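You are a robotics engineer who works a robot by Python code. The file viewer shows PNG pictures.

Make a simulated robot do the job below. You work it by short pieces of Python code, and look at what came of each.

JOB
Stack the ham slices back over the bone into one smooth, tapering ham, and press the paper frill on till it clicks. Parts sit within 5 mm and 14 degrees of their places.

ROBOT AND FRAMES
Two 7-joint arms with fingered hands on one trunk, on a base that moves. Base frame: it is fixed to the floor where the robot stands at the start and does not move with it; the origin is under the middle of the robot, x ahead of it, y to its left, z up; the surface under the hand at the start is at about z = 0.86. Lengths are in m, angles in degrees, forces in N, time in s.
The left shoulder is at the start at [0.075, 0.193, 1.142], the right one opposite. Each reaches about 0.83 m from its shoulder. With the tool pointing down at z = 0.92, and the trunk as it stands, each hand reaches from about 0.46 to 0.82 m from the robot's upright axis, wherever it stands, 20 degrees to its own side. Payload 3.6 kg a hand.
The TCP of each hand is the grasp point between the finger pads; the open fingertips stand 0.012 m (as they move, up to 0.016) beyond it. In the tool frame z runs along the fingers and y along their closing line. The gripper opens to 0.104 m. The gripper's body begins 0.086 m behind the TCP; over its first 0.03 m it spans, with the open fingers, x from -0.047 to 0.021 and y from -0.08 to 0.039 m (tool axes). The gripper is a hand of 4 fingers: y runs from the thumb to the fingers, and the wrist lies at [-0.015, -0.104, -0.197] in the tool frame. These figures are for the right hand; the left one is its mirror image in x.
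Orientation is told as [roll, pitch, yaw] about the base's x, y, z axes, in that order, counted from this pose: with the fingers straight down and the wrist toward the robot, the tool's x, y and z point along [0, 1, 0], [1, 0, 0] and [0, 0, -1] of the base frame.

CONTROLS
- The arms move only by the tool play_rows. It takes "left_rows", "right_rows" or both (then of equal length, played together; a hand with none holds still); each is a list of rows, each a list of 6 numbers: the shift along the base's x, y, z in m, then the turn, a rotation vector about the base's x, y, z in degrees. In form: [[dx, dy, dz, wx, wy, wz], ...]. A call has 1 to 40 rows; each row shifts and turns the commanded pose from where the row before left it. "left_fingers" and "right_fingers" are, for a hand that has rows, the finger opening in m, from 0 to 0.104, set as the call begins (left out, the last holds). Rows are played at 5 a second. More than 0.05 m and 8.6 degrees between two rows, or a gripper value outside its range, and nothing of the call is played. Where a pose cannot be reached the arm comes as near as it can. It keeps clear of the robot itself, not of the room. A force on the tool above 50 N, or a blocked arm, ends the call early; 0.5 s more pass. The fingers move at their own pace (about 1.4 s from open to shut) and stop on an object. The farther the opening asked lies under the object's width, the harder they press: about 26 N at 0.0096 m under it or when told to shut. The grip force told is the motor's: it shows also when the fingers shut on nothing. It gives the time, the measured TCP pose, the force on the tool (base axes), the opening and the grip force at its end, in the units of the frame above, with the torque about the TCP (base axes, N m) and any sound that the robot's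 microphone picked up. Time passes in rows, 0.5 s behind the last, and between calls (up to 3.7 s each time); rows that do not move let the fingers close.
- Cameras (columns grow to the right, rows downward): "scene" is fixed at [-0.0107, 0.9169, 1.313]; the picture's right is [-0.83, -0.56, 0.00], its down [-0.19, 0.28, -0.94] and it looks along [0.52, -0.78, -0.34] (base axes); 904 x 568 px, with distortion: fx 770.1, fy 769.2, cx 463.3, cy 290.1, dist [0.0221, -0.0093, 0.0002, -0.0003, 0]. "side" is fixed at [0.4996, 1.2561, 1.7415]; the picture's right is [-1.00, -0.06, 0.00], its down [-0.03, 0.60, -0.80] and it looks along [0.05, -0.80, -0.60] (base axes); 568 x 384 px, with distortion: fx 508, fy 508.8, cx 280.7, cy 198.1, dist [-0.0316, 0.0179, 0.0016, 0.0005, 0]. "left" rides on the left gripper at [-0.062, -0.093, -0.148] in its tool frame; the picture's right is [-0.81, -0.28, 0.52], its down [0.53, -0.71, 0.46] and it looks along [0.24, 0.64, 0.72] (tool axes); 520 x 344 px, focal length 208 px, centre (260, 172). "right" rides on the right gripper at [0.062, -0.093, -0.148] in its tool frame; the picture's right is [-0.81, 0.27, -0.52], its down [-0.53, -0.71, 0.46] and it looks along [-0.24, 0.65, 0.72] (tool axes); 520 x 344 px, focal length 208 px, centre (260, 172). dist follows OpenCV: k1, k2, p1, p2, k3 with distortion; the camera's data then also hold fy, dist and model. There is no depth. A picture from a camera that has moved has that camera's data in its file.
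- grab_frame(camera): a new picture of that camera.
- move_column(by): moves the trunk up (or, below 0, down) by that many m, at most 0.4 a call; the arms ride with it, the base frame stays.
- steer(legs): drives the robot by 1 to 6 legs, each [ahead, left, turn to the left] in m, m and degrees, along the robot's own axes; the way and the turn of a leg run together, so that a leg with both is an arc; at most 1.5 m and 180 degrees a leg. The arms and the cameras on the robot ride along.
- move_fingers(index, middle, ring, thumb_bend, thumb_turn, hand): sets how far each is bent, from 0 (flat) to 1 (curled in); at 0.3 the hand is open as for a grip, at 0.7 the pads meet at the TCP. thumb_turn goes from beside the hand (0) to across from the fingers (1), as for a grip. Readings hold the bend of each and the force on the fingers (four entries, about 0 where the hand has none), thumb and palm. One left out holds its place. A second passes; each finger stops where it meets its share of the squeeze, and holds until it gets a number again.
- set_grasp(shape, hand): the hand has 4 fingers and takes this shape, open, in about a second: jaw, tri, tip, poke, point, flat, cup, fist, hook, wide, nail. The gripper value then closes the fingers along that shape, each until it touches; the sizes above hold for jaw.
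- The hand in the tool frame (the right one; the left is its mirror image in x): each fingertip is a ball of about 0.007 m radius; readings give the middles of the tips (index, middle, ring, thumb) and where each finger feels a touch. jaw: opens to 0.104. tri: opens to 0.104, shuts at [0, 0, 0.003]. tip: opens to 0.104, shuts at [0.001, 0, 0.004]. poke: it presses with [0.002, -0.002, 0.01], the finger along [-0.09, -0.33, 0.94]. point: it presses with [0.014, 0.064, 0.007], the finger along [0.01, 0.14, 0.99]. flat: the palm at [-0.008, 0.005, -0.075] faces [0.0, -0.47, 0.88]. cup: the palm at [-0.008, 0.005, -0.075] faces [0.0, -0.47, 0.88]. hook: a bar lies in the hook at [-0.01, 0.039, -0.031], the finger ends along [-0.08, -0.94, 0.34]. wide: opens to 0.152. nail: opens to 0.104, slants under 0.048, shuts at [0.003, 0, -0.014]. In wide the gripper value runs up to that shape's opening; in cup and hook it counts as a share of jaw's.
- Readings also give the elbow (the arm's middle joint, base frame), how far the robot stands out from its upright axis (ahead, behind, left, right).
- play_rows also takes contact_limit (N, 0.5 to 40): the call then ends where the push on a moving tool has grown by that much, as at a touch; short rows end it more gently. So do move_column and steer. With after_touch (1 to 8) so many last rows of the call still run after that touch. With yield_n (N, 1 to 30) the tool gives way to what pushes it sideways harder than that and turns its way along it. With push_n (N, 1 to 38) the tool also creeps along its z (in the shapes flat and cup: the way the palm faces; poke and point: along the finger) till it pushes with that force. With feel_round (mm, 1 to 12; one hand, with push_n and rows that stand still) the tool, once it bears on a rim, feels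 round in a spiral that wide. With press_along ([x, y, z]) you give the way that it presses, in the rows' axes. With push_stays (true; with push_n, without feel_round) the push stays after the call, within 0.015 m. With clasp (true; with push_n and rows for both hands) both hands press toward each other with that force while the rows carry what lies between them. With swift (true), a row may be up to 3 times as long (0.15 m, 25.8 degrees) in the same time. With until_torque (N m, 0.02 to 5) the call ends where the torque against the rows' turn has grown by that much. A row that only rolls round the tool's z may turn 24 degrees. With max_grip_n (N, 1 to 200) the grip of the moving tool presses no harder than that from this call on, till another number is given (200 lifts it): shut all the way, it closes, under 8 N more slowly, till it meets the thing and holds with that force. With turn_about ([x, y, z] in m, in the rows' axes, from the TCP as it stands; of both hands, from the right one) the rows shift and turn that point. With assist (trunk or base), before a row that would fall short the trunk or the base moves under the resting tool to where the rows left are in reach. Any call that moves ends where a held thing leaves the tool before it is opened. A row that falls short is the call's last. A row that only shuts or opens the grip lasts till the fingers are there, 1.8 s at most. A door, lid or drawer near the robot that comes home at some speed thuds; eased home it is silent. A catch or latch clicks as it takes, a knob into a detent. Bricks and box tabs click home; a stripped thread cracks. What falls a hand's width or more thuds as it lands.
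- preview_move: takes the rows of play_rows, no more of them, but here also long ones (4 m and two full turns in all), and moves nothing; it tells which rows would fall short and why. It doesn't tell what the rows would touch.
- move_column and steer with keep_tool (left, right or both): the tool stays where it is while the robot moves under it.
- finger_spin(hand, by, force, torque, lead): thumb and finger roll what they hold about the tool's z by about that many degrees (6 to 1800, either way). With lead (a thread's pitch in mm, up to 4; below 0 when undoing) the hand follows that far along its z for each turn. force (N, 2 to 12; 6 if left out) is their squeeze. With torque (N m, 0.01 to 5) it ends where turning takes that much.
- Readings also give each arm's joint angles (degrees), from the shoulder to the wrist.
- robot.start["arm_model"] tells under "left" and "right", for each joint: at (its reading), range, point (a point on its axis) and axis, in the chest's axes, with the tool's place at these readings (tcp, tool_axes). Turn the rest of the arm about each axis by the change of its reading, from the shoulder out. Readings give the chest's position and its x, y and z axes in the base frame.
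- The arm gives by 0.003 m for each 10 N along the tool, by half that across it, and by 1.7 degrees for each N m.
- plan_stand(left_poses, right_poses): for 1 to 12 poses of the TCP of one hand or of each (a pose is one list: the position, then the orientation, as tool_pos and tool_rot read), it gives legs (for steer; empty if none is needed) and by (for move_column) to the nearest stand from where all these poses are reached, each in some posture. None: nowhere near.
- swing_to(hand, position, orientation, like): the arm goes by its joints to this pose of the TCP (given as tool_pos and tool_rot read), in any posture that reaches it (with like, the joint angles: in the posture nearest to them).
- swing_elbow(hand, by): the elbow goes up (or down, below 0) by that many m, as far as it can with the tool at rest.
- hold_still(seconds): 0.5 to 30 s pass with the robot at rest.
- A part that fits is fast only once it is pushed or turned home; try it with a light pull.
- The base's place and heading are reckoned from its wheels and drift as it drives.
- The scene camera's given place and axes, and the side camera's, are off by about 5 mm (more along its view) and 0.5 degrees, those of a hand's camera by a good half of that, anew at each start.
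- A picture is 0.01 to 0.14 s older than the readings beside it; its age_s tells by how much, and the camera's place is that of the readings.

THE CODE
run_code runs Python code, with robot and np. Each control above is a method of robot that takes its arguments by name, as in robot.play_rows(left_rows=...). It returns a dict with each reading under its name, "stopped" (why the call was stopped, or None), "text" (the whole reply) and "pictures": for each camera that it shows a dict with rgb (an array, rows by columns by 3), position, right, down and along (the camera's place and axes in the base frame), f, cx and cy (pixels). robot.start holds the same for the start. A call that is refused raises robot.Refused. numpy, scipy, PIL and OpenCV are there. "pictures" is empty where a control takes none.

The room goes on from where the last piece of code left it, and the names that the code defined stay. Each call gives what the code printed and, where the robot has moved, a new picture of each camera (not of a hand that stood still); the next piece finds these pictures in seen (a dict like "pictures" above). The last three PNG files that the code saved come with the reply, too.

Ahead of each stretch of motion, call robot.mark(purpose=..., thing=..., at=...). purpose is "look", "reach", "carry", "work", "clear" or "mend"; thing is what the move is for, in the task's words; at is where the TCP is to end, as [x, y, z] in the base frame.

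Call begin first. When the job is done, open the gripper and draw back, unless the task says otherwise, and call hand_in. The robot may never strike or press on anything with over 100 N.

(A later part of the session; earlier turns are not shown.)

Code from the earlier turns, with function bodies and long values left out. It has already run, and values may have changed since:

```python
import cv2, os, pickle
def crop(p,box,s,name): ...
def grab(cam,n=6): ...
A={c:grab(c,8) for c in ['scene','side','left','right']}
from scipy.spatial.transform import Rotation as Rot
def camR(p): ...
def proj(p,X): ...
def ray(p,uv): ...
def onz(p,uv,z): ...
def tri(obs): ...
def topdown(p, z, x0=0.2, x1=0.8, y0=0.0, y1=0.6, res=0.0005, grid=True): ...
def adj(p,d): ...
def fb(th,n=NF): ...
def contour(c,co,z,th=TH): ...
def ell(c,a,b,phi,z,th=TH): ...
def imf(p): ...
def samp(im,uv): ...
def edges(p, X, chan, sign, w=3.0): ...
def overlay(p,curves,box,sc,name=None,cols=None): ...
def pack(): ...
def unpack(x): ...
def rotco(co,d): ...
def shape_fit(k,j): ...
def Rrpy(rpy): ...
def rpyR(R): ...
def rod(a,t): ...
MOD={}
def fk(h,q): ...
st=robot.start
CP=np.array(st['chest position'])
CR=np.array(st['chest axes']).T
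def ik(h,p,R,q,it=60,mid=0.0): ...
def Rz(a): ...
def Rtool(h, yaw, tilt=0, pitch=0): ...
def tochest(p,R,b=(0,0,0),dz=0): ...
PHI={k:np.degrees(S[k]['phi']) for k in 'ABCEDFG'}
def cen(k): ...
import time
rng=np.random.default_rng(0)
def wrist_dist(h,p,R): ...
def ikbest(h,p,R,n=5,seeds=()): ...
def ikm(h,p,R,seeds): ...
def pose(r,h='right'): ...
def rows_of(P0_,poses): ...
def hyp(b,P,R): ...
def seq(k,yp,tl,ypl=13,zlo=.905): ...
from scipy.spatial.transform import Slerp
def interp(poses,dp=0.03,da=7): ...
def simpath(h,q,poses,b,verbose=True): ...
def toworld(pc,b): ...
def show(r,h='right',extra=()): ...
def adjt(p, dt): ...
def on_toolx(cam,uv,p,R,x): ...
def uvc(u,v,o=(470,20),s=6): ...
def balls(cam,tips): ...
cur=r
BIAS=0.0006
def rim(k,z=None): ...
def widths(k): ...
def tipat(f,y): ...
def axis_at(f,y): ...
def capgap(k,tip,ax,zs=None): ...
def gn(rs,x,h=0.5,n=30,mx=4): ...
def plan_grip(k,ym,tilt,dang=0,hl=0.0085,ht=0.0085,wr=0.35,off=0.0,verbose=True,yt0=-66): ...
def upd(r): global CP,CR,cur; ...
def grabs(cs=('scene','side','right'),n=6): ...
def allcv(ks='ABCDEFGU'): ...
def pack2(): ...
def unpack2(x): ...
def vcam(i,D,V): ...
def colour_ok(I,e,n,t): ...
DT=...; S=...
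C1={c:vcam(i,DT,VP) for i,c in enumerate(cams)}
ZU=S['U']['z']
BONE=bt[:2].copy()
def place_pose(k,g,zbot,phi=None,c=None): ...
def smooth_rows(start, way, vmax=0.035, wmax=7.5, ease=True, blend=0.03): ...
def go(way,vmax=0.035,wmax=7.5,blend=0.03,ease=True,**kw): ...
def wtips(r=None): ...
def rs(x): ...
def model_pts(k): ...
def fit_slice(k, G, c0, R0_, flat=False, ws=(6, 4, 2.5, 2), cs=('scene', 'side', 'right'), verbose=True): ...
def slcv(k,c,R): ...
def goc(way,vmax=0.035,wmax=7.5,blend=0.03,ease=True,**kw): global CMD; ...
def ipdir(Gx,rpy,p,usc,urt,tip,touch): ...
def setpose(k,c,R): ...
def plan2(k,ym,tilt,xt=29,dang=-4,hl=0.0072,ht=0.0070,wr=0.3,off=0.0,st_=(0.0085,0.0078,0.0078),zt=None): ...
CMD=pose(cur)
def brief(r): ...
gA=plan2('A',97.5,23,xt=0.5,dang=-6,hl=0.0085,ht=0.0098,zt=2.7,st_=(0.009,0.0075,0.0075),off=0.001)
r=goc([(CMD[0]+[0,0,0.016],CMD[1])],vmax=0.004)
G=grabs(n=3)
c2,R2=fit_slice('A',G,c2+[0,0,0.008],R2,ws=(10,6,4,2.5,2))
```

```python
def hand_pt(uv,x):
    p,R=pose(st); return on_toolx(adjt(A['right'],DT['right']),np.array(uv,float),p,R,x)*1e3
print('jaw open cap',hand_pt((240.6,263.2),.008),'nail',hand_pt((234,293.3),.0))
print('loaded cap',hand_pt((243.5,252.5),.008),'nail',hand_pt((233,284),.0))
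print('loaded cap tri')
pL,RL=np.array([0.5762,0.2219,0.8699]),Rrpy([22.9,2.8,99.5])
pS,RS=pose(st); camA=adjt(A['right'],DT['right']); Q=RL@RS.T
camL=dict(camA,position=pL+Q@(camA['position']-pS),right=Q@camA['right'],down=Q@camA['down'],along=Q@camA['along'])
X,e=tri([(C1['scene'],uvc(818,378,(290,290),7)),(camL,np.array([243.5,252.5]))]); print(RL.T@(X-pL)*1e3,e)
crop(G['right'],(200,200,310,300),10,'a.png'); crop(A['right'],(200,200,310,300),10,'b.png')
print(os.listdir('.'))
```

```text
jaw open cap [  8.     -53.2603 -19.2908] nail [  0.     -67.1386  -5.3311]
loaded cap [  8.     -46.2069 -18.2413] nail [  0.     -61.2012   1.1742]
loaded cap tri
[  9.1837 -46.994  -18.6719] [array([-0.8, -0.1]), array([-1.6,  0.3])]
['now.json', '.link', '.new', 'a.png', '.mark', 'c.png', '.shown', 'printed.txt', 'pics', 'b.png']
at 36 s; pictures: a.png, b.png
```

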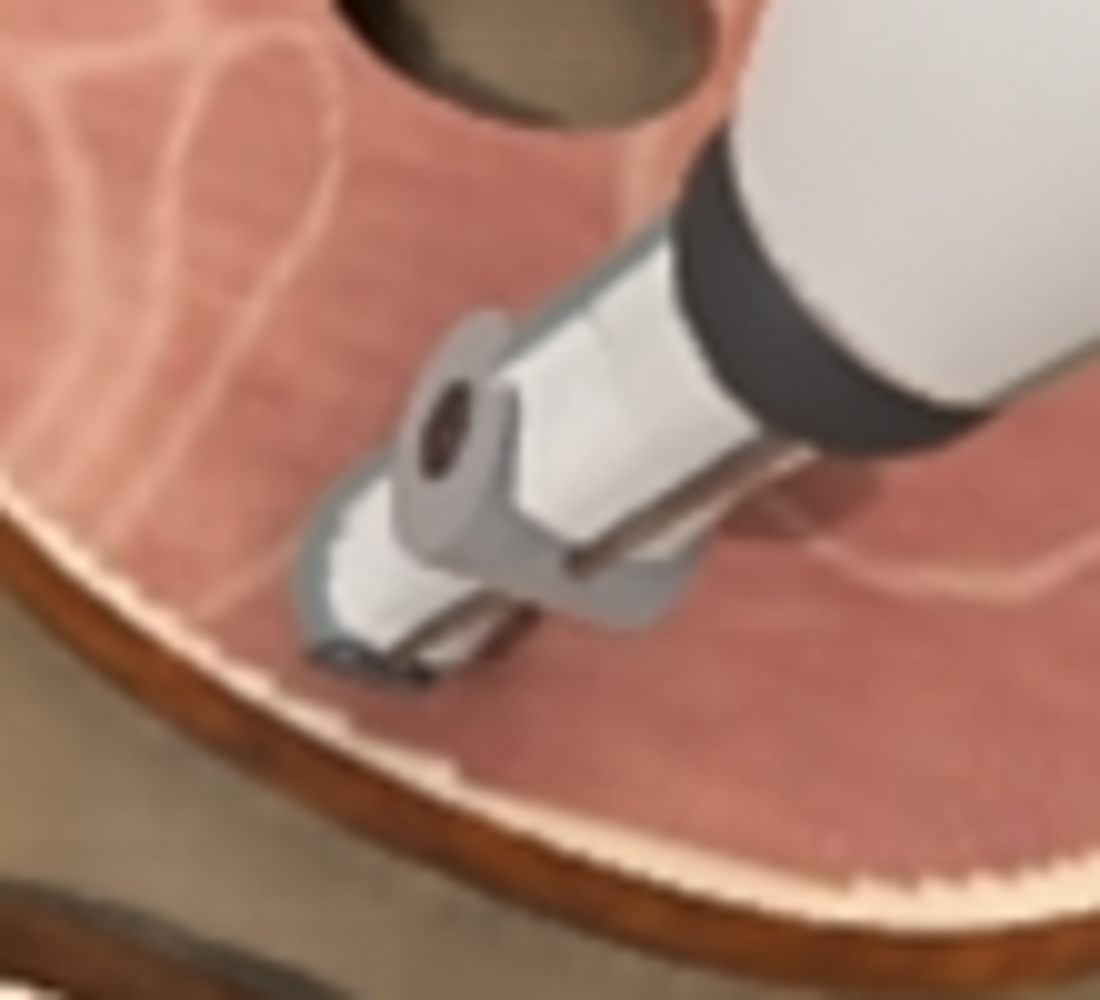

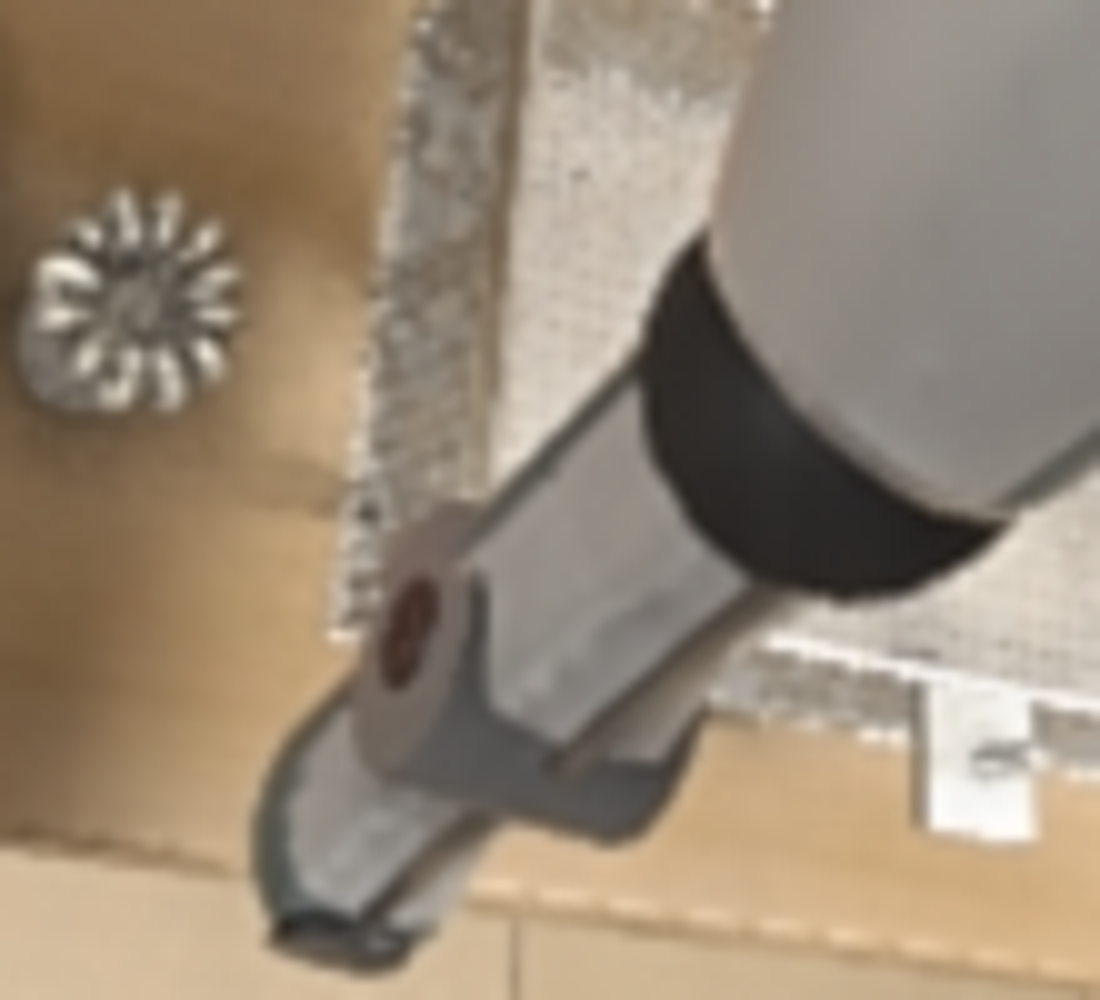

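```python
robot.mark(purpose='mend',thing='largest ham slice',at=[float(v) for v in CMD[0]+[0,0.015,0]])
r=upd(robot.move_fingers(middle=0.0,ring=0.0,hand='right')); brief(r)
c0_,R0__=fit_slice('A',grabs(n=2),[*c2[:2],0.8712],R2,flat=True,cs=('scene','side')); t0=wtips()[3]
rows=[[0,0,0,0,0,0]]*4+[[0,0.003,0,0,0,0]]*7+[[0,0,0,0,0,0]]*2
r=upd(robot.play_rows(right_rows=rows,push_n=7,press_along=[0,0,-1])); brief(r); CMD=pose(r)
G=grabs(n=3); c2,R2=fit_slice('A',G,c0_+[0,0.008,0],R0__,flat=True,cs=('scene','side'),ws=(12,8,5,3,2))
print('thumb moved',wtips()[3]-t0,'slice moved',c2-c0_)
overlay(adjt(G['scene'],DT['scene']),slcv('A',c2,R2)+balls(C1['scene'],wtips()),(290,290,490,430),7,'a.png');
```

```text
t 37.2 None pos [0.5774, 0.2213, 0.8816] [23.0, 3.5, 99.6] F [0.8, 0.0, 1.1] T [-0.06, -0.03, 0.01]
  w 0.1263 grip 0.9 bend [0.0, 0.01, 0.0, 0.32, 1.0] ff [0.1, 0.0, 0.0, 0.1, 1.4, 0.0]
  tips [[0.0112, 0.0963, -0.0238], [-0.0131, 0.1058, -0.0181], [-0.033, 0.097, -0.0246], [-0.0004, -0.0408, 0.0064]] 
  touch [None, None, None, [-0.0042, -0.0439, 0.0116]] 
  z of tips [0.902  0.8867 0.8854 0.8781] elbow [0.5714, -0.1219, 1.0998] q [108.2, 53.2, -85.9, 80.7, 119.8, -63.6, -28.7]
  * right_mean force : [-0.64, 0.21, 3.02]
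A hole [0.5655 0.2301 0.8712] roll/pitch/phi [-0.3 -0.4  8.5] n 199 med 0.17 inl 0.95
t 40.3 None pos [0.5774, 0.2428, 0.8781] [23.0, 3.7, 99.7] F [-1.4, -1.9, 3.9] T [-0.21, -0.01, -0.12]
  w 0.1294 grip 2.2 bend [0.0, 0.0, 0.0, 0.32, 1.0] ff [0.0, 0.0, 0.0, 0.0, 4.6, 0.1]
  tips [[0.0112, 0.0963, -0.0238], [-0.0132, 0.1062, -0.0196], [-0.033, 0.097, -0.0246], [0.0031, -0.0452, 0.0047]] 
  touch [None, None, None, [-0.0022, -0.0494, 0.0105]] 
  z of tips [0.8981 0.8841 0.8816 0.8779] elbow [0.5713, -0.0986, 1.0963] q [108.0, 49.2, -85.4, 76.7, 119.2, -63.8, -28.5]
  * right_mean force : [0.97, -1.29, 4.58]
A hole [0.5654 0.2301 0.8712] roll/pitch/phi [-0.3 -0.4  9.5] n 189 med 0.17 inl 0.98
thumb moved [-0.0017  0.0169 -0.0001] slice moved [-0.0001  0.      0.    ]
at 40 s; pictures: scene, right, side, a.png
```

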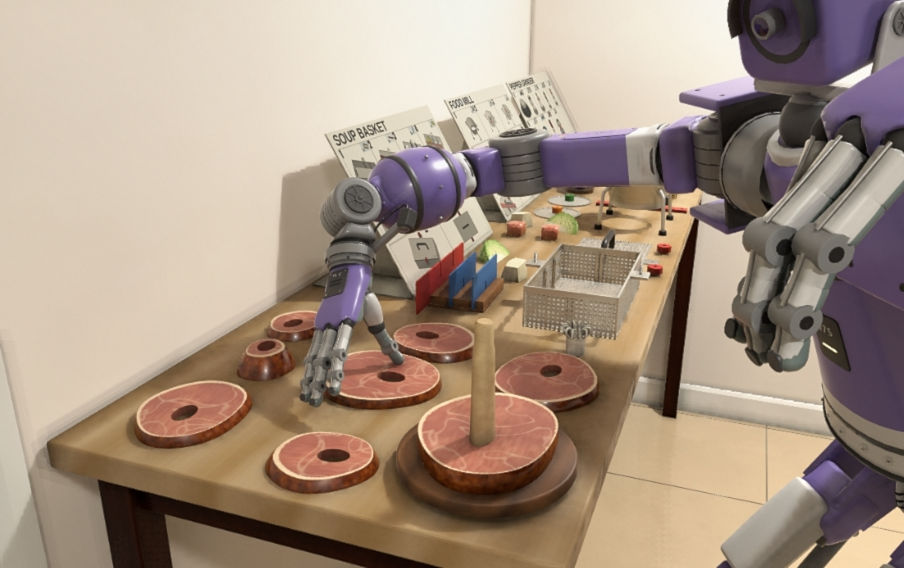

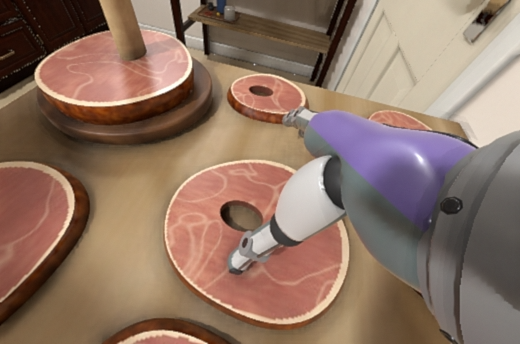

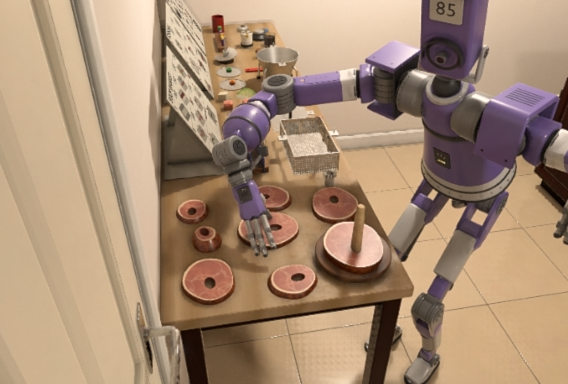

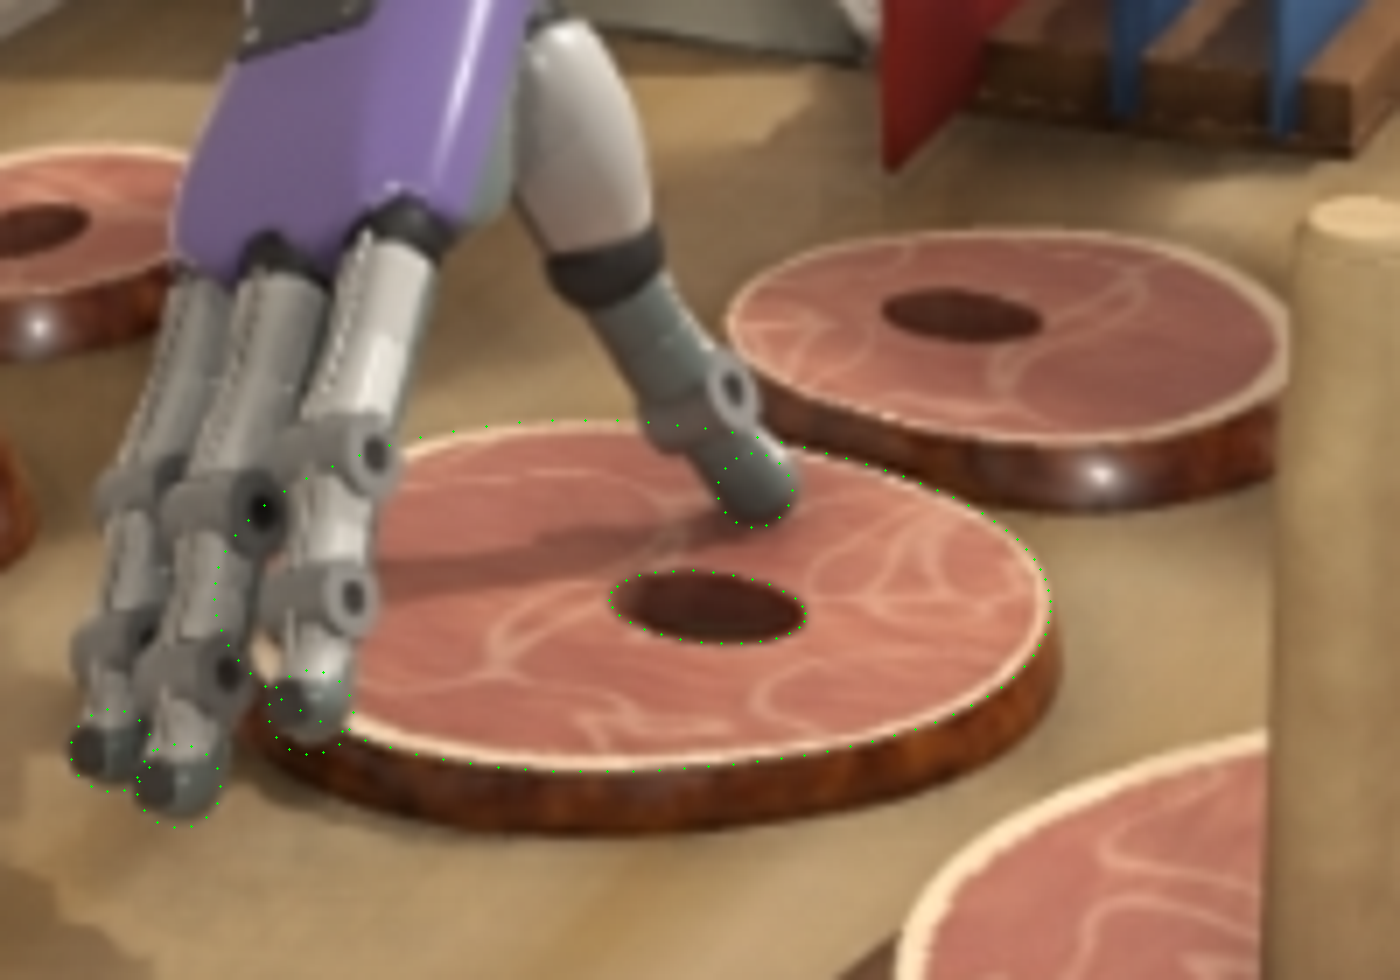

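```python
setpose('A',c2,R2)
r=upd(robot.move_fingers(thumb_bend=0.08,hand='right'))
T=np.array(r['right_fingertips']); print(T)
Rn=Rrpy([20,-2,99.7]); pn=np.array([0.585,0.188,0.8712+0.0085])-Rn@T[3]
print(pn,(pn+T@Rn.T))
r=goc([(pn,Rn)],vmax=0.008,wmax=3,contact_limit=3); brief(r); t0=wtips()[3]
rows=[[0,0,0,0,0,0]]*4+[[0.003,0,0,0,0,0]]*7+[[0,0,0,0,0,0]]*3
r=upd(robot.play_rows(right_rows=rows,push_n=6,press_along=[0,0,-1])); brief(r); CMD=pose(r)
c0_=c2; G=grabs(n=3); c2,R2=fit_slice('A',G,c0_+[0.006,0,0],R2,flat=True,cs=('scene','side'),ws=(14,8,5,3,2))
print('thumb moved',wtips()[3]-t0,'slice moved',c2-c0_)
overlay(adjt(G['scene'],DT['scene']),slcv('A',c2,R2)+balls(C1['scene'],wtips()),(270,290,470,430),7,'a.png');
```

```text
[[ 0.0112  0.0963 -0.0238]
 [-0.0108  0.1048 -0.0191]
 [-0.033   0.097  -0.0246]
 [-0.0089 -0.0718 -0.0052]]
[0.5629 0.2571 0.8804] [[0.5445 0.3506 0.9099]
 [0.5618 0.3626 0.8983]
 [0.5855 0.3589 0.8956]
 [0.585  0.188  0.8797]]
t 42.9 None pos [0.5639, 0.2568, 0.8795] [20.0, -2.4, 99.7] F [0.5, -0.5, 0.8] T [-0.05, 0.02, -0.02]
  w 0.1594 grip 0.6 bend [0.0, 0.01, 0.0, 0.03, 1.0] ff [0.0, 0.1, 0.0, 0.0, 0.8, 0.0]
  tips [[0.0112, 0.0963, -0.0238], [-0.0123, 0.1062, -0.0199], [-0.033, 0.097, -0.0246], [-0.0125, -0.0759, -0.0074]] 
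  touch [None, None, None, [-0.0138, -0.0762, -0.0002]] 
  z of tips [0.9097 0.8984 0.8954 0.879 ] elbow [0.5727, -0.1111, 1.0848] q [105.5, 51.5, -83.6, 83.1, 118.0, -56.3, -29.2]
t 46.2 None pos [0.5838, 0.2557, 0.8757] [19.9, -1.6, 99.4] F [-0.4, -2.5, 5.8] T [-0.44, -0.13, -0.09]
  w 0.1581 grip 3.1 bend [0.0, 0.01, 0.0, 0.11, 1.0] ff [0.0, 0.1, 0.0, 0.1, 5.8, 0.0]
  tips [[0.0112, 0.0963, -0.0238], [-0.0123, 0.1062, -0.0199], [-0.033, 0.097, -0.0246], [-0.0101, -0.0755, -0.0071]] 
  touch [None, None, None, [-0.0125, -0.0754, -0.0019]] 
  z of tips [0.9046 0.8932 0.8903 0.8768] elbow [0.5723, -0.1039, 1.0878] q [105.3, 49.8, -82.5, 77.3, 118.8, -59.3, -32.3]
  * right_mean force : [-1.48, -1.7, 6.71]
A hole [0.5654 0.2301 0.8712] roll/pitch/phi [-0.3 -0.4  8.9] n 206 med 0.18 inl 0.97
thumb moved [ 0.0171 -0.0012 -0.0022] slice moved [-0. -0.  0.]
at 46 s; pictures: scene, right, side, a.png
```

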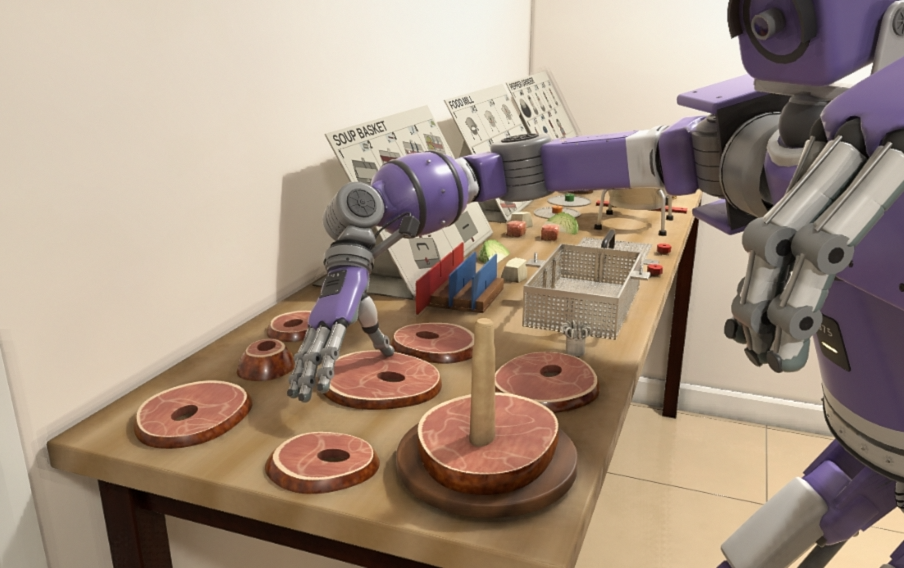

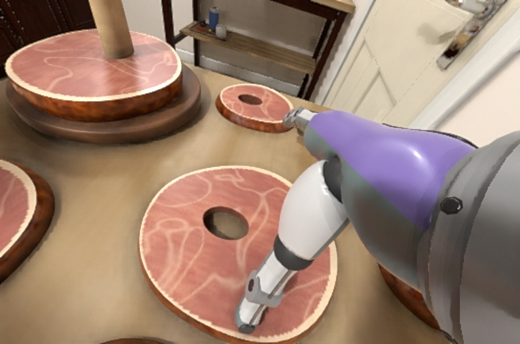

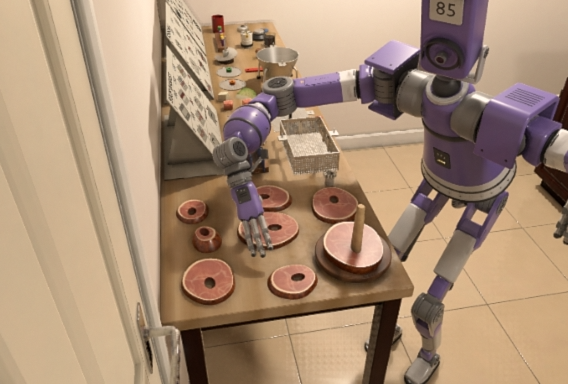

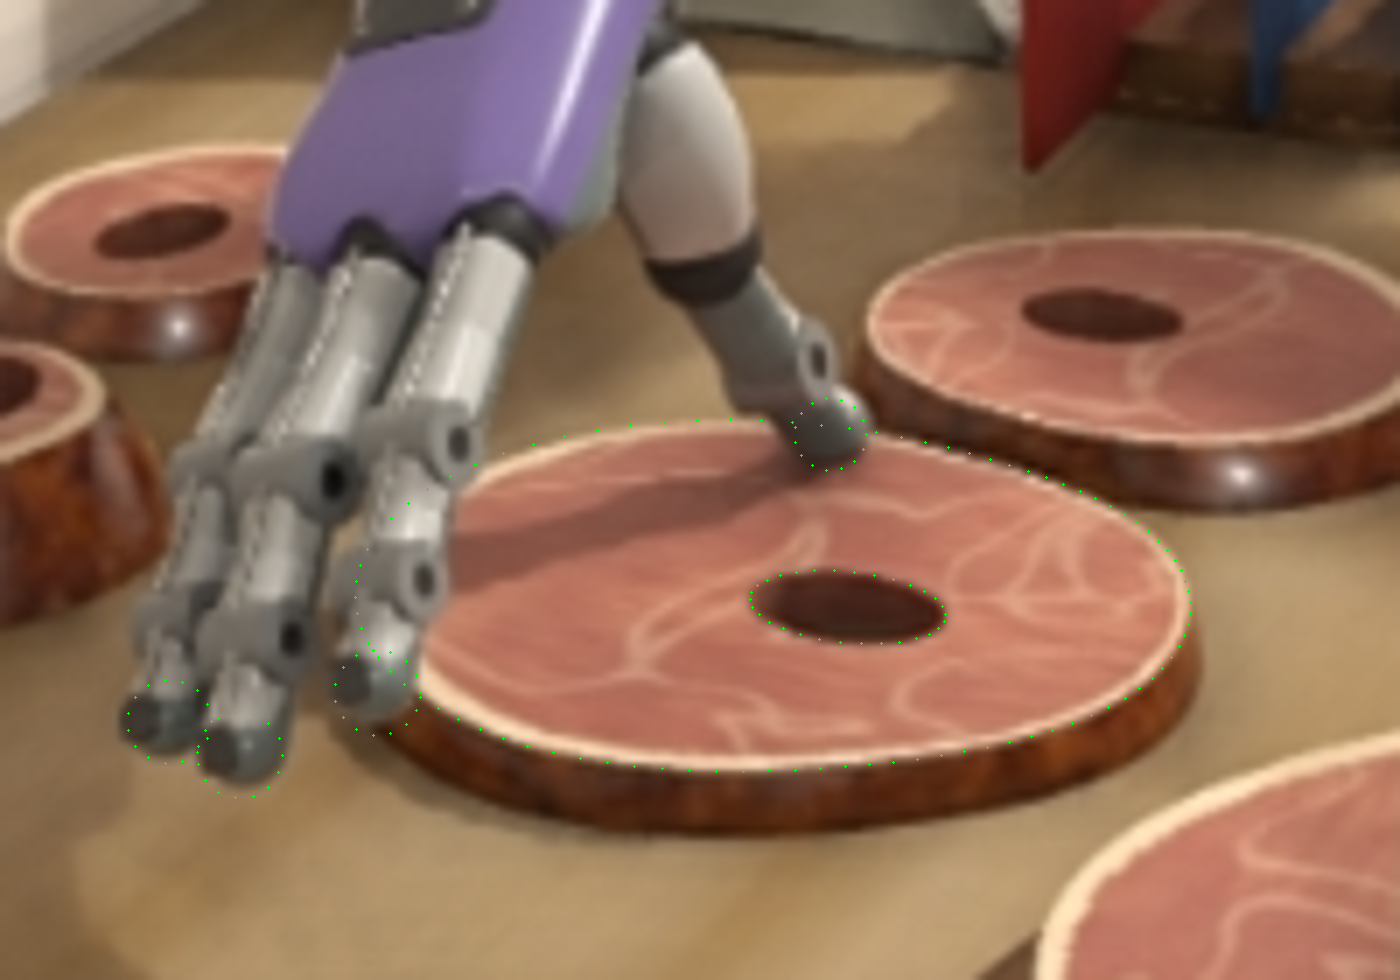

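```python
setpose('A',c2,R2)
cE,RE=fit_slice('E',G,[*S['E']['c'],0.8712],Rz(PHI['E']),flat=True,cs=('scene','side')); setpose('E',cE,RE)
CPL=np.array(st['chest position']); CRL=np.linalg.svd(np.array(st['chest axes']).T); CRL=CRL[0]@CRL[2]
def tochest_b(p,R,b):
    Rb=Rz(b[2]); pl=Rb.T@(np.array(p)-[b[0],b[1],0]); return CRL.T@(pl-CPL),CRL.T@Rb.T@R
def Rleft(theta,up=0,roll=0):
    # hand lies at bearing theta from the slice, fingers below, thumb on top; up>0 points the fingers upward
    base=np.array([[0,-1,0],[0,0,-1],[1,0,0]],float).T
    return Rz(theta+180)@Rot.from_euler('y',-up,degrees=True).as_matrix()@Rot.from_euler('x',roll,degrees=True).as_matrix()@base
def uv2(a): return np.array([np.cos(np.radians(a)),np.sin(np.radians(a)),0])
def rad(k,ang): return float(fb(np.array([np.radians(ang)]))[0]@S[k]['co'])-BIAS
def pick_tcp(k,d=0):
    u=PHI[k]+180+d; return np.array([*S[k]['c'],0.871])+uv2(u)*(rad(k,u)+0.017)/2,u
def ikf(h,p,R,seeds,cond=None):
    if wrist_dist(h,p,R)>0.612: return None,-1
    best=(None,-1)
    for q in seeds:
        q,e,mg=ik(h,p,R,q,25)
        if e<1e-3:
            q,e,mg=ik(h,p,R,q,12,mid=0.3); q,e,mg=ik(h,p,R,q,5)
            if e<1e-3 and mg>best[1] and (cond is None or cond(q)): best=(q,mg)
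            if best[1]>12: break
    return best
sR=[np.radians(v) for v in ([110,45,-80,80,110,-70,-30],[115,30,-85,90,120,-95,-110],[125,40,-90,90,70,-80,70],[125,20,-110,100,150,-95,-160])]
sL=[np.radians(v) for v in ([30,70,50,110,0,-30,-90],[30,70,50,110,0,30,90],[10,40,20,110,90,40,0],[10,40,20,110,-90,-40,0],[60,90,70,120,-60,-60,-30])]
B3=np.array([*BONE,0])
t=time.time()
for hd in [46,60,75,90]:
  for bx,by in [(0.07,-0.02),(0.1,-0.05),(0.1,0.0),(0.13,-0.05),(0.13,0.0),(0.07,0.03)]:
    b=(bx,by,hd); r=[]
    for k in 'ABCEDF':
        P,u=pick_tcp(k); q,mg=ikf('right',*tochest_b(P,Rtool('right',u),b),sR,lambda q:q[5]<0 and (k!='B' or q[6]<0)); r.append(mg)
    q,mg=ikf('right',*tochest_b(B3+uv2(103)*.04+[0,0,1.07],Rtool('right',103),b),sR,lambda q:q[5]<0); r.append(mg)
    l=[]
    for th in (150,170,190):
        l.append(min(ikf('left',*tochest_b(B3+uv2(th)*rr+[0,0,z],Rleft(th,5),b),sL)[1] for rr,z in [(.045,.925),(.10,.93),(.04,1.06),(.10,1.06)]))
    print(b,np.round(r).astype(int),np.round(l).astype(int))
print(time.time()-t)
```

```text
E hole [0.6069 0.0966 0.8712] roll/pitch/phi [   0.    -0.  -173.1] n 195 med 0.2 inl 0.97
(0.07, -0.02, 46) [19 12 -1 20 -1 21 40] [16 -1 -1]
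(0.1, -0.05, 46) [20 16 -1 19 -1 39 40] [19 -1 -1]
(0.1, 0.0, 46) [22  6 -1 12  9 49 33] [ 9 -1 -1]
(0.13, -0.05, 46) [23 14 -1 14 -1 53 37] [17 -1 -1]
(0.13, 0.0, 46) [24  4 -1  7 12 53 31] [ 7 -1 -1]
(0.07, 0.03, 46) [20  3 -1 15 12 37 29] [ 7 -1 -1]
(0.07, -0.02, 60) [22  2 -1 12 14 46 28] [17  3 -1]
(0.1, -0.05, 60) [24  5 -1 10 12 51 32] [15  7 -1]
(0.1, 0.0, 60) [25 -1 -1  5 16 46 22] [16 -1 -1]
(0.13, -0.05, 60) [26  4 -1  5 14 52 31] [19  5 -1]
(0.13, 0.0, 60) [28 -1 38 -1 19 47 20] [15 -1 -1]
(0.07, 0.03, 60) [23 -1 -1  9 16 43 18] [16 -1 -1]
(0.07, -0.02, 75) [27 -1 -1  8 16 27 17] [32 14 -1]
(0.1, -0.05, 75) [29 -1 18  4 17 33 21] [29 17 -1]
(0.1, 0.0, 75) [32 -1 48  1 20 30 11] [31  8 -1]
(0.13, -0.05, 75) [32 -1 41 -1 19 36 19] [28 15 -1]
(0.13, 0.0, 75) [31 -1 56 -1 23 34  9] [15  5 -1]
(0.07, 0.03, 75) [30 -1 45  6 19 25  8] [28  5 -1]
(0.07, -0.02, 90) [33 -1 38  5 20 36  8] [23 27  8]
(0.1, -0.05, 90) [36 -1 43  4 20 34 11] [25 30  9]
(0.1, 0.0, 90) [33 -1 39  3 24 28  3] [27 19  1]
(0.13, -0.05, 90) [33 -1 47 -1 23 30  9] [28 27  6]
(0.13, 0.0, 90) [26 -1 42 -1 27 23  0] [29 17 -1]
(0.07, 0.03, 90) [30 -1 34  9 24 30  1] [25 17  0]
39.67916655540466
at 46 s; pictures: none, as the robot has not moved
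```

```python
upd(cur)
qL=np.radians(cur['left_joint angles']); qR=np.radians(cur['right_joint angles'])
THL=150
def lpose(rr,z,th=None,up=5): th=THL if th is None else th; return B3+uv2(th)*rr+[0,0,z],Rleft(th,up)
sols=[]
lo,hi=MOD['left']['lim'].T
for i in range(60):
    q=(lo+hi)/2+(hi-lo)*rng.uniform(-.45,.45,7); pc,Rc=tochest(*lpose(.11,1.06))
    q,e,mg=ik('left',pc,Rc,q,40)
    if e<1e-3:
        q,e,mg=ik('left',pc,Rc,q,40,mid=0.3); q,e,mg=ik('left',pc,Rc,q,5)
        if e<1e-3: sols.append((mg,q))
sols.sort(key=lambda s:np.abs(s[1]-qL).sum())
for mg,q in sols[:14]: print(round(mg),np.round(np.degrees(q)),'elbow',np.round(CP+CR@fk('left',q)[3][3],2),'wrist',np.round(CP+CR@fk('left',q)[3][5],2))
print(np.degrees(qL))
```

```text
19 [-13.  94.  42. 125. 138. -46. 122.] elbow [-0.2   0.41  1.16] wrist [0.08 0.48 1.15]
19 [-10.  95.  40. 125. 138. -46. 122.] elbow [-0.2   0.41  1.16] wrist [0.08 0.48 1.15]
19 [ -9.  95.  37. 125. 139. -45. 122.] elbow [-0.2   0.41  1.16] wrist [0.08 0.48 1.15]
19 [ -8.  95.  37. 125. 139. -45. 122.] elbow [-0.2   0.41  1.16] wrist [0.08 0.48 1.15]
19 [ -8.  95.  37. 125. 139. -45. 121.] elbow [-0.2   0.41  1.16] wrist [0.08 0.48 1.15]
19 [ -8.  95.  37. 125. 139. -45. 121.] elbow [-0.2   0.41  1.16] wrist [0.08 0.48 1.15]
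19 [ 46.  74.  -6. 125. 120. -62. 138.] elbow [-0.19  0.41  1.06] wrist [0.08 0.48 1.15]
19 [ 48.  77. -10. 125. 122. -59. 136.] elbow [-0.19  0.41  1.08] wrist [0.08 0.48 1.15]
19 [ 50.  79. -13. 125. 124. -57. 134.] elbow [-0.2   0.41  1.09] wrist [0.08 0.48 1.15]
19 [ 53.  81. -17. 125. 126. -55. 133.] elbow [-0.2   0.41  1.1 ] wrist [0.08 0.48 1.15]
19 [ 85.  86. -53. 125. 132. -50. 128.] elbow [-0.2   0.41  1.13] wrist [0.08 0.48 1.15]
19 [-20.  94.  50. 125. -43.  46. -57.] elbow [-0.2   0.41  1.15] wrist [0.08 0.48 1.15]
19 [-17.  94.  46. 125. -42.  46. -57.] elbow [-0.2   0.41  1.16] wrist [0.08 0.48 1.15]
19 [114.  87. -82. 125. 134. -49. 126.] elbow [-0.2   0.41  1.14] wrist [0.08 0.48 1.15]
[  28.6   90.    53.   104.8   93.8 -103.9   15.3]
at 46 s; pictures: none, as the robot has not moved
```

```python
CM={'right':pose(cur),'left':pose(cur,'left')}
def densify(start,way,blend=0.03):
    pts=[start]+list(way); dense=[(np.array(start[0],float),start[1])]+[(p,R) for p,R,_ in interp(pts,0.002,0.5)]
    P=np.array([d[0] for d in dense]); Q=Rot.from_matrix([d[1] for d in dense]).as_quat()
    for i in range(1,len(Q)):
        if Q[i]@Q[i-1]<0: Q[i]=-Q[i]
    if len(way)>1 and blend>0:
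        n=max(1,min(int(blend/0.002),len(P)-1))
        def sm(X):
            Y=np.r_[2*X[0]-X[n:0:-1],X,2*X[-1]-X[-2:-n-2:-1]]; k=np.hanning(2*n+1); k/=k.sum()
            return np.stack([np.convolve(Y[:,j],k,'valid') for j in range(X.shape[1])],1)
        P=sm(P); Q=sm(Q)
    return P,Rot.from_quat(Q)
def path_rows(start,way,vmax=0.035,wmax=7.5,blend=0.03,n=None,ease=True):
    P,RR=densify(start,way,blend)
    da=np.degrees((RR[1:]*RR[:-1].inv()).magnitude()); dp=np.linalg.norm(np.diff(P,axis=0),axis=1)
    s=np.r_[0,np.cumsum(np.maximum(np.maximum(dp/vmax,da/wmax),1e-9))]
    if n is None: n=max(1,int(np.ceil(s[-1]+(1.0 if ease and s[-1]>1.0 else 0))))
    w=np.ones(n)
    if ease and n>2: w[0]=w[-1]=0.5
    t=np.cumsum(w)/w.sum()*s[-1]; sl=Slerp(s,RR)
    out=[(np.array([np.interp(u,s,P[:,j]) for j in range(3)]),sl(min(u,s[-1])).as_matrix()) for u in t]
    return rows_of(start,out)
def mk(R=None,L=None,v=(0.035,0.035),w=(7.5,7.5),blend=(0.03,0.03),stretch=True,ease=True):
    ways={h:(x,v[i],w[i],blend[i]) for i,(h,x) in enumerate([('right',R),('left',L)]) if x}
    rows={h:path_rows(CM[h],*a,ease=ease) for h,a in ways.items()}; n=max(len(x) for x in rows.values())
    for h,a in ways.items():
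        if len(rows[h])<n: rows[h]=path_rows(CM[h],*a,n=n,ease=ease) if stretch else rows[h]+[[0.]*6]*(n-len(rows[h]))
    return {h+'_rows':x for h,x in rows.items()}
def pv(R=None,L=None,**k):
    rows=mk(R,L,**k); r=robot.preview_move(**rows); print('rows',len(list(rows.values())[0]),'|',[l for l in r['text'].split('\n') if 'fingertips' not in l]); return 'short' not in r['text']
def mv(R=None,L=None,v=(0.035,0.035),w=(7.5,7.5),blend=(0.03,0.03),stretch=True,ease=True,**kw):
    r=upd(robot.play_rows(**mk(R,L,v,w,blend,stretch,ease),**kw))
    for h,x in (('right',R),('left',L)):
        if x: CM[h]=pose(r,h) if r['stopped'] else (np.array(x[-1][0],float),x[-1][1])
    return r
def tipsw(h,r=None):
    r=r or cur; p,R=pose(r,h); return p+np.array(r[h+'_fingertips'])@R.T
def br(r,hs=('right',)):
    print('t',r['time'],'stopped',r['stopped'])
    for h in hs:
        print(h[0].upper(),r[h+'_tool_pos'],r[h+'_tool_rot'],'F',r[h+'_contact_force'],r.get(h+'_mean force',''),'T',r[h+'_ft_torque'])
        print('  w',r[h+'_gripper_width'],'grip',r[h+'_grasp_force'],'ff',r[h+'_finger forces'],'tips',np.round(np.array(r[h+'_fingertips'])*1e3,1).tolist())
        if h+'_touch' in r: print('  touch',[None if t is None else np.round(np.array(t)*1e3,1).tolist() for t in r[h+'_touch']])
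        print('  tip z',np.round(tipsw(h,r)[:,2],4),'elbow',r[h+'_elbow'],'q',r[h+'_joint angles'])
    for k in r:
        if k not in st and not any(s in k for s in('_touch','mean force','joints allow','stopped in')): print('  *',k,':',r[k])
qT,e,mg=ik('left',*tochest(*lpose(.135,1.06)),np.radians([40,78,5,122,122,-60,135]),60); print(np.degrees(qT),e)
Lway=[]
for t in np.linspace(0,1,9)[1:]:
    p,R,_,_=fk('left',qL*(1-t)+qT*t); Lway.append((CP+CR@p,CR@R))
Lway[-1]=lpose(.135,1.06); print([np.round(p,2).tolist() for p,R in Lway])
P,u=pick_tcp('A'); print(P,u)
Rway=[(CM['right'][0]+[0,0,0.04],CM['right'][1]),((P+CM['right'][0])/2+[0,0,0.06],Rtool('right',144,8)),(P+[0,0,0.05],Rtool('right',u))]
ok=pv(Rway,Lway)
ok2=pv(Rway+[(P,Rtool('right',u)),(P+[0,0,.1],Rtool('right',u)),(B3+uv2(103)*.04+[0,0,1.07],Rtool('right',103))],Lway+[lpose(.04,1.06),lpose(.04,.925),lpose(.11,.925)],v=(.06,.06),w=(20,20))
```

```text
[ 33.675   75.948    6.3173 123.7242 124.0513 -63.3398 132.559 ] 0.00016993313314561336
[[0.05, 0.54, 1.17], [0.09, 0.52, 1.14], [0.12, 0.51, 1.12], [0.15, 0.48, 1.11], [0.18, 0.46, 1.09], [0.2, 0.44, 1.08], [0.22, 0.42, 1.07], [0.24, 0.4, 1.06]]
[0.5263 0.224  0.871 ] 188.88826110057389
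rows 20 | ['every row is in reach']
rows 13 | ['every row is in reach']
at 46 s; pictures: scene, side
```

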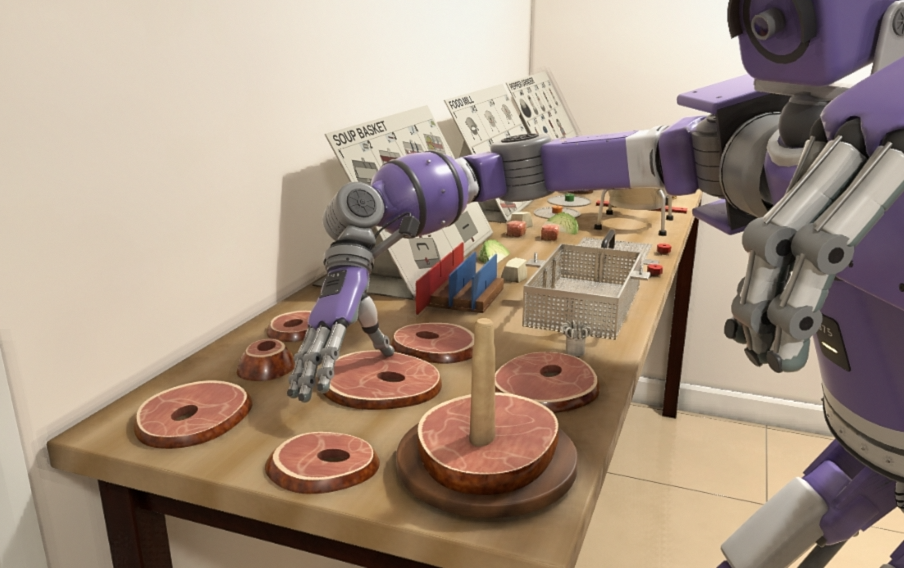

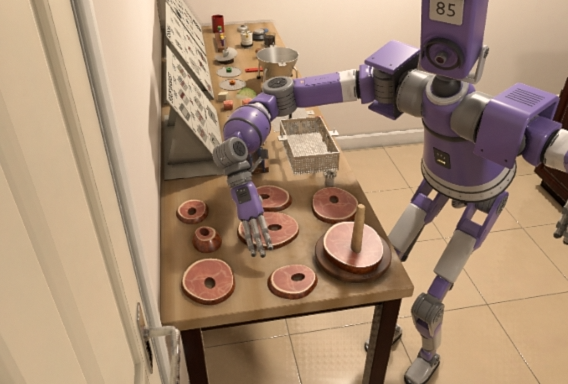

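```python
robot.mark(purpose='reach',thing='largest ham slice',at=[float(v) for v in P])
r=mv(Rway,Lway,left_fingers=0.04); br(r,('right','left'))
r=upd(robot.set_grasp(shape='tri',hand='right')); br(r)
G=grabs(('scene','side','right','left'),n=3)
c2,R2=fit_slice('A',G,[*c2[:2],0.8712],R2)
overlay(adjt(G['scene'],DT['scene']),slcv('A',c2,R2)+balls(C1['scene'],tipsw('right')),(290,220,530,430),5,'a.png');
```

```text
t 50.6 stopped None
R [0.5276, 0.2244, 0.9197] [0.0, -0.7, -170.3] F [1.2, -0.4, 0.5]  T [-0.03, 0.03, 0.01]
  w 0.1579 grip 0.1 ff [0.1, 0.0, 0.0, 0.0, 0.0, 0.0] tips [[11.2, 96.3, -23.8], [-12.3, 106.2, -19.9], [-33.0, 97.0, -24.6], [-10.5, -74.0, -7.5]]
  tip z [0.9447 0.9409 0.9455 0.9263] elbow [0.5637, -0.0247, 1.1077] q [111.8, 35.6, -79.9, 73.2, 118.8, -102.7, -102.0]
L [0.2425, 0.3997, 1.0596] [-177.1, 85.1, -27.2] F [-0.2, -0.4, -0.5]  T [-0.01, -0.01, -0.02]
  w 0.0388 grip 0.0 ff [0.0, 0.0, 0.0, 0.0, 0.1, 0.0] tips [[-5.5, 27.4, 3.5], [11.3, 26.7, 3.8], [26.5, 28.0, -0.4], [0.1, -27.7, 3.4]]
  tip z [1.0326 1.0333 1.0316 1.0875] elbow [-0.218, 0.4009, 1.1339] q [9.4, 88.4, 23.2, 124.1, 135.5, -53.1, 122.7]
t 51.5 stopped None
R [0.5277, 0.2244, 0.9195] [-0.2, -0.7, -170.5] F [-0.1, -0.2, -0.3]  T [0.0, 0.01, 0.0]
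  w 0.0993 grip 0.0 ff [0.1, 0.1, 0.0, 0.1, 0.0, 0.0] tips [[9.6, 59.8, 1.8], [-9.5, 60.4, 3.9], [-25.1, -7.5, -50.3], [-0.2, -59.1, 2.4]]
  tip z [0.9184 0.9164 0.9698 0.9164] elbow [0.5637, -0.0247, 1.1077] q [111.8, 35.6, -79.9, 73.1, 118.9, -102.7, -101.9]
A hole [0.5647 0.2318 0.872 ] roll/pitch/phi [ 0.  -0.3  8.2] n 323 med 0.25 inl 0.85
at 52 s; pictures: scene, right, left, side, a.png
```

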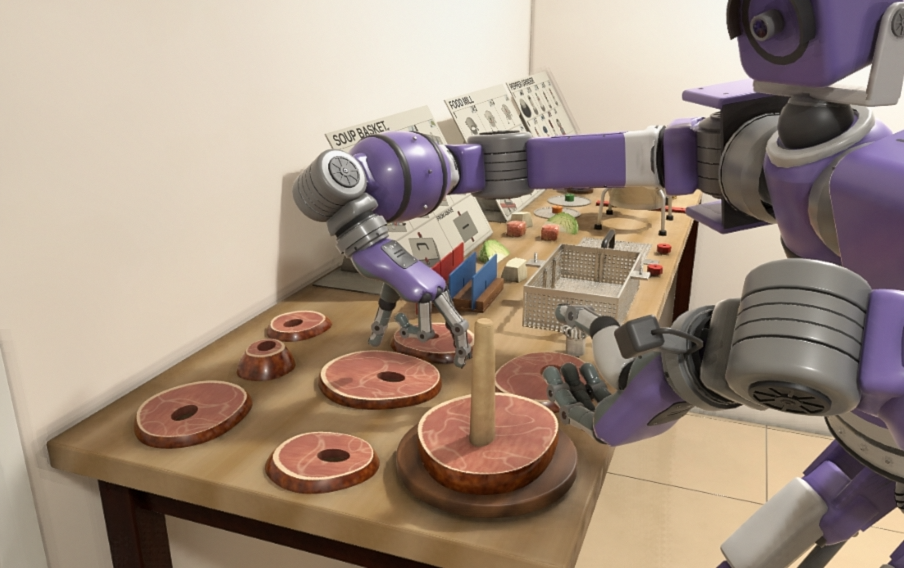

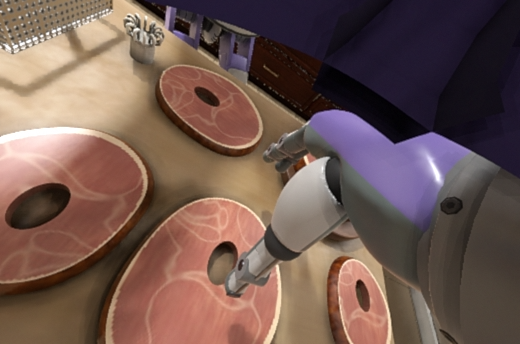

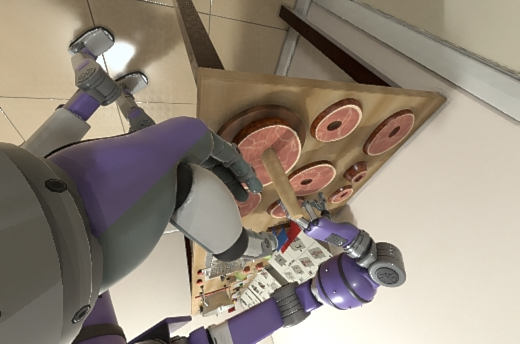

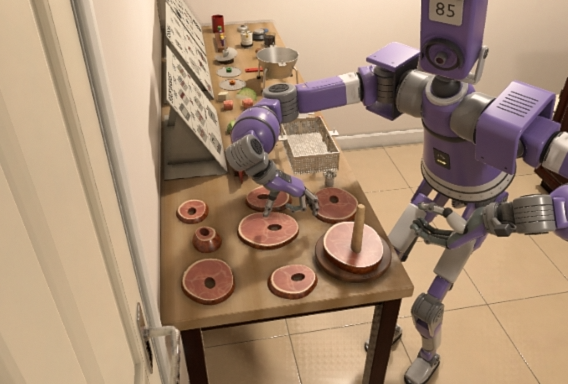

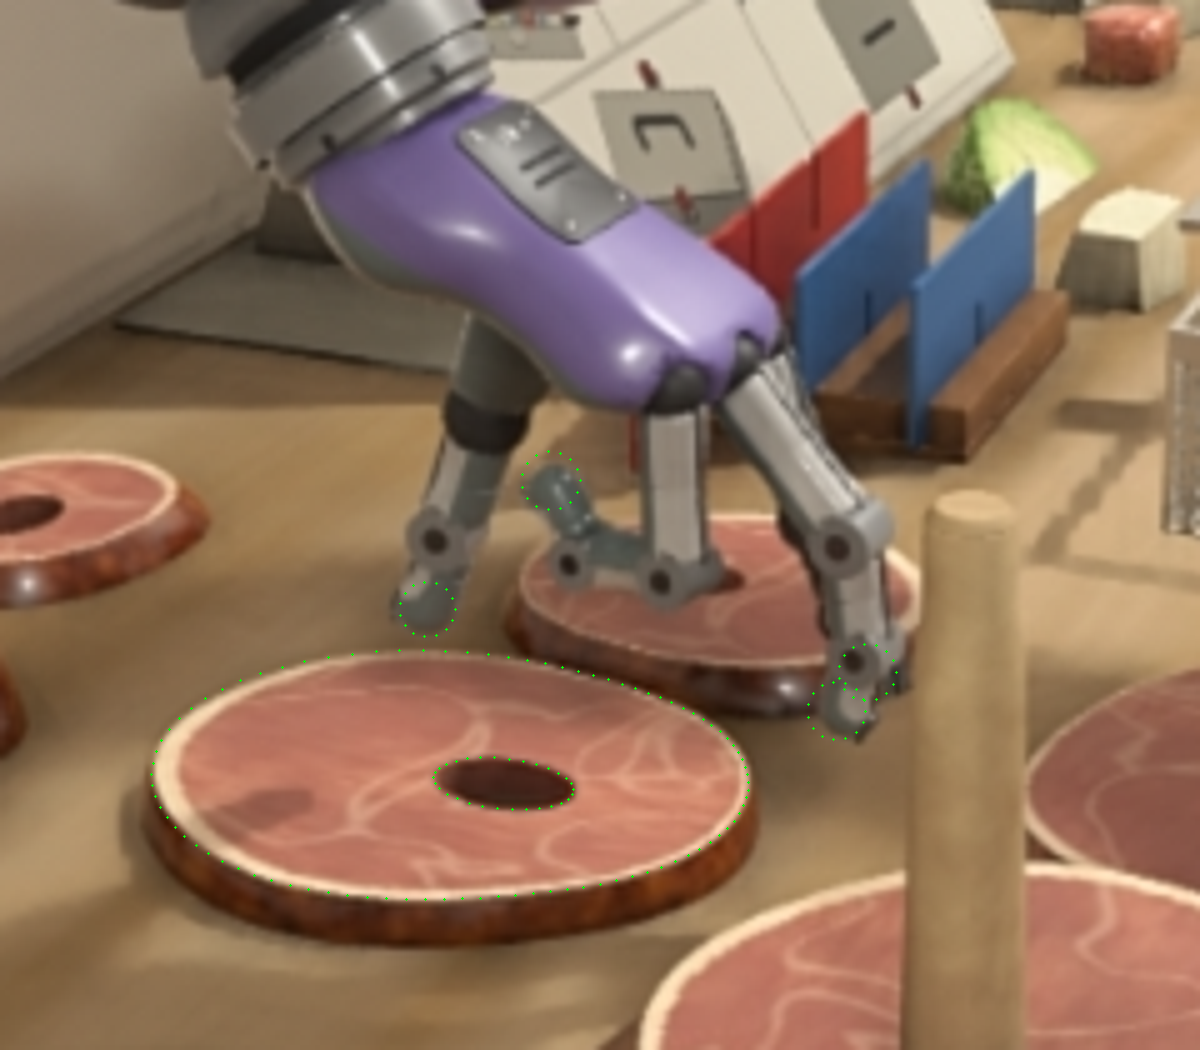

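```python
setpose('A',(c2+[0.5654,0.2301,0])/2,Rz(8.5))
P,u=pick_tcp('A'); Rp=Rtool('right',u); print(P,u)
CM['right']=pose(cur)
r=mv([(P+[0,0,0.018],Rp)],v=(0.012,0.035),right_fingers=0.056,max_grip_n=20); br(r)
r=mv([(P+[0,0,-0.002],Rp)],v=(0.004,0.035),ease=False,contact_limit=2); br(r)
G=grabs(n=3)
overlay(adjt(G['scene'],DT['scene']),slcv('A',c2,R2)+balls(C1['scene'],tipsw('right')),(310,290,510,430),7,'a.png');
```

```text
[0.5259 0.2251 0.871 ] 188.5
t 52.8 stopped None
R [0.5249, 0.2252, 0.8898] [0.2, -0.1, -171.7] F [0.3, -0.5, 0.1]  T [0.02, 0.01, 0.0]
  w 0.0532 grip 0.0 ff [0.0, 0.0, 0.1, 0.0, 0.0, 0.0] tips [[9.1, 33.4, 3.5], [-8.7, 35.2, 3.3], [-24.5, -6.9, -56.2], [-0.1, -32.3, 2.8]]
  tip z [0.8864 0.8865 0.9459 0.8869] elbow [0.5625, -0.0277, 1.0898] q [108.6, 35.8, -80.3, 73.8, 116.3, -99.6, -102.3]
t 54.7 stopped stopped in row 6 (right hand): the force on the tool changed by as much as was asked; the commanded pose now lies on the row's line, as far along as the tool got
R [0.5245, 0.2253, 0.8728] [0.1, -0.1, -171.6] F [0.1, -0.5, 0.6]  T [0.02, 0.03, 0.0]
  w 0.0552 grip 0.0 ff [0.0, 0.7, 0.0, 0.0, 0.0, 0.0] tips [[8.1, 35.5, 3.2], [-8.7, 35.2, 3.3], [-25.6, -7.6, -54.8], [-0.2, -36.6, 2.8]]
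  touch [None, [-13.2, 34.8, 12.0], None, None]
  tip z [0.8697 0.8695 0.9275 0.8699] elbow [0.5611, -0.0224, 1.0796] q [106.9, 35.3, -80.4, 72.8, 115.0, -98.6, -103.7]
at 55 s; pictures: scene, right, side, a.png
```

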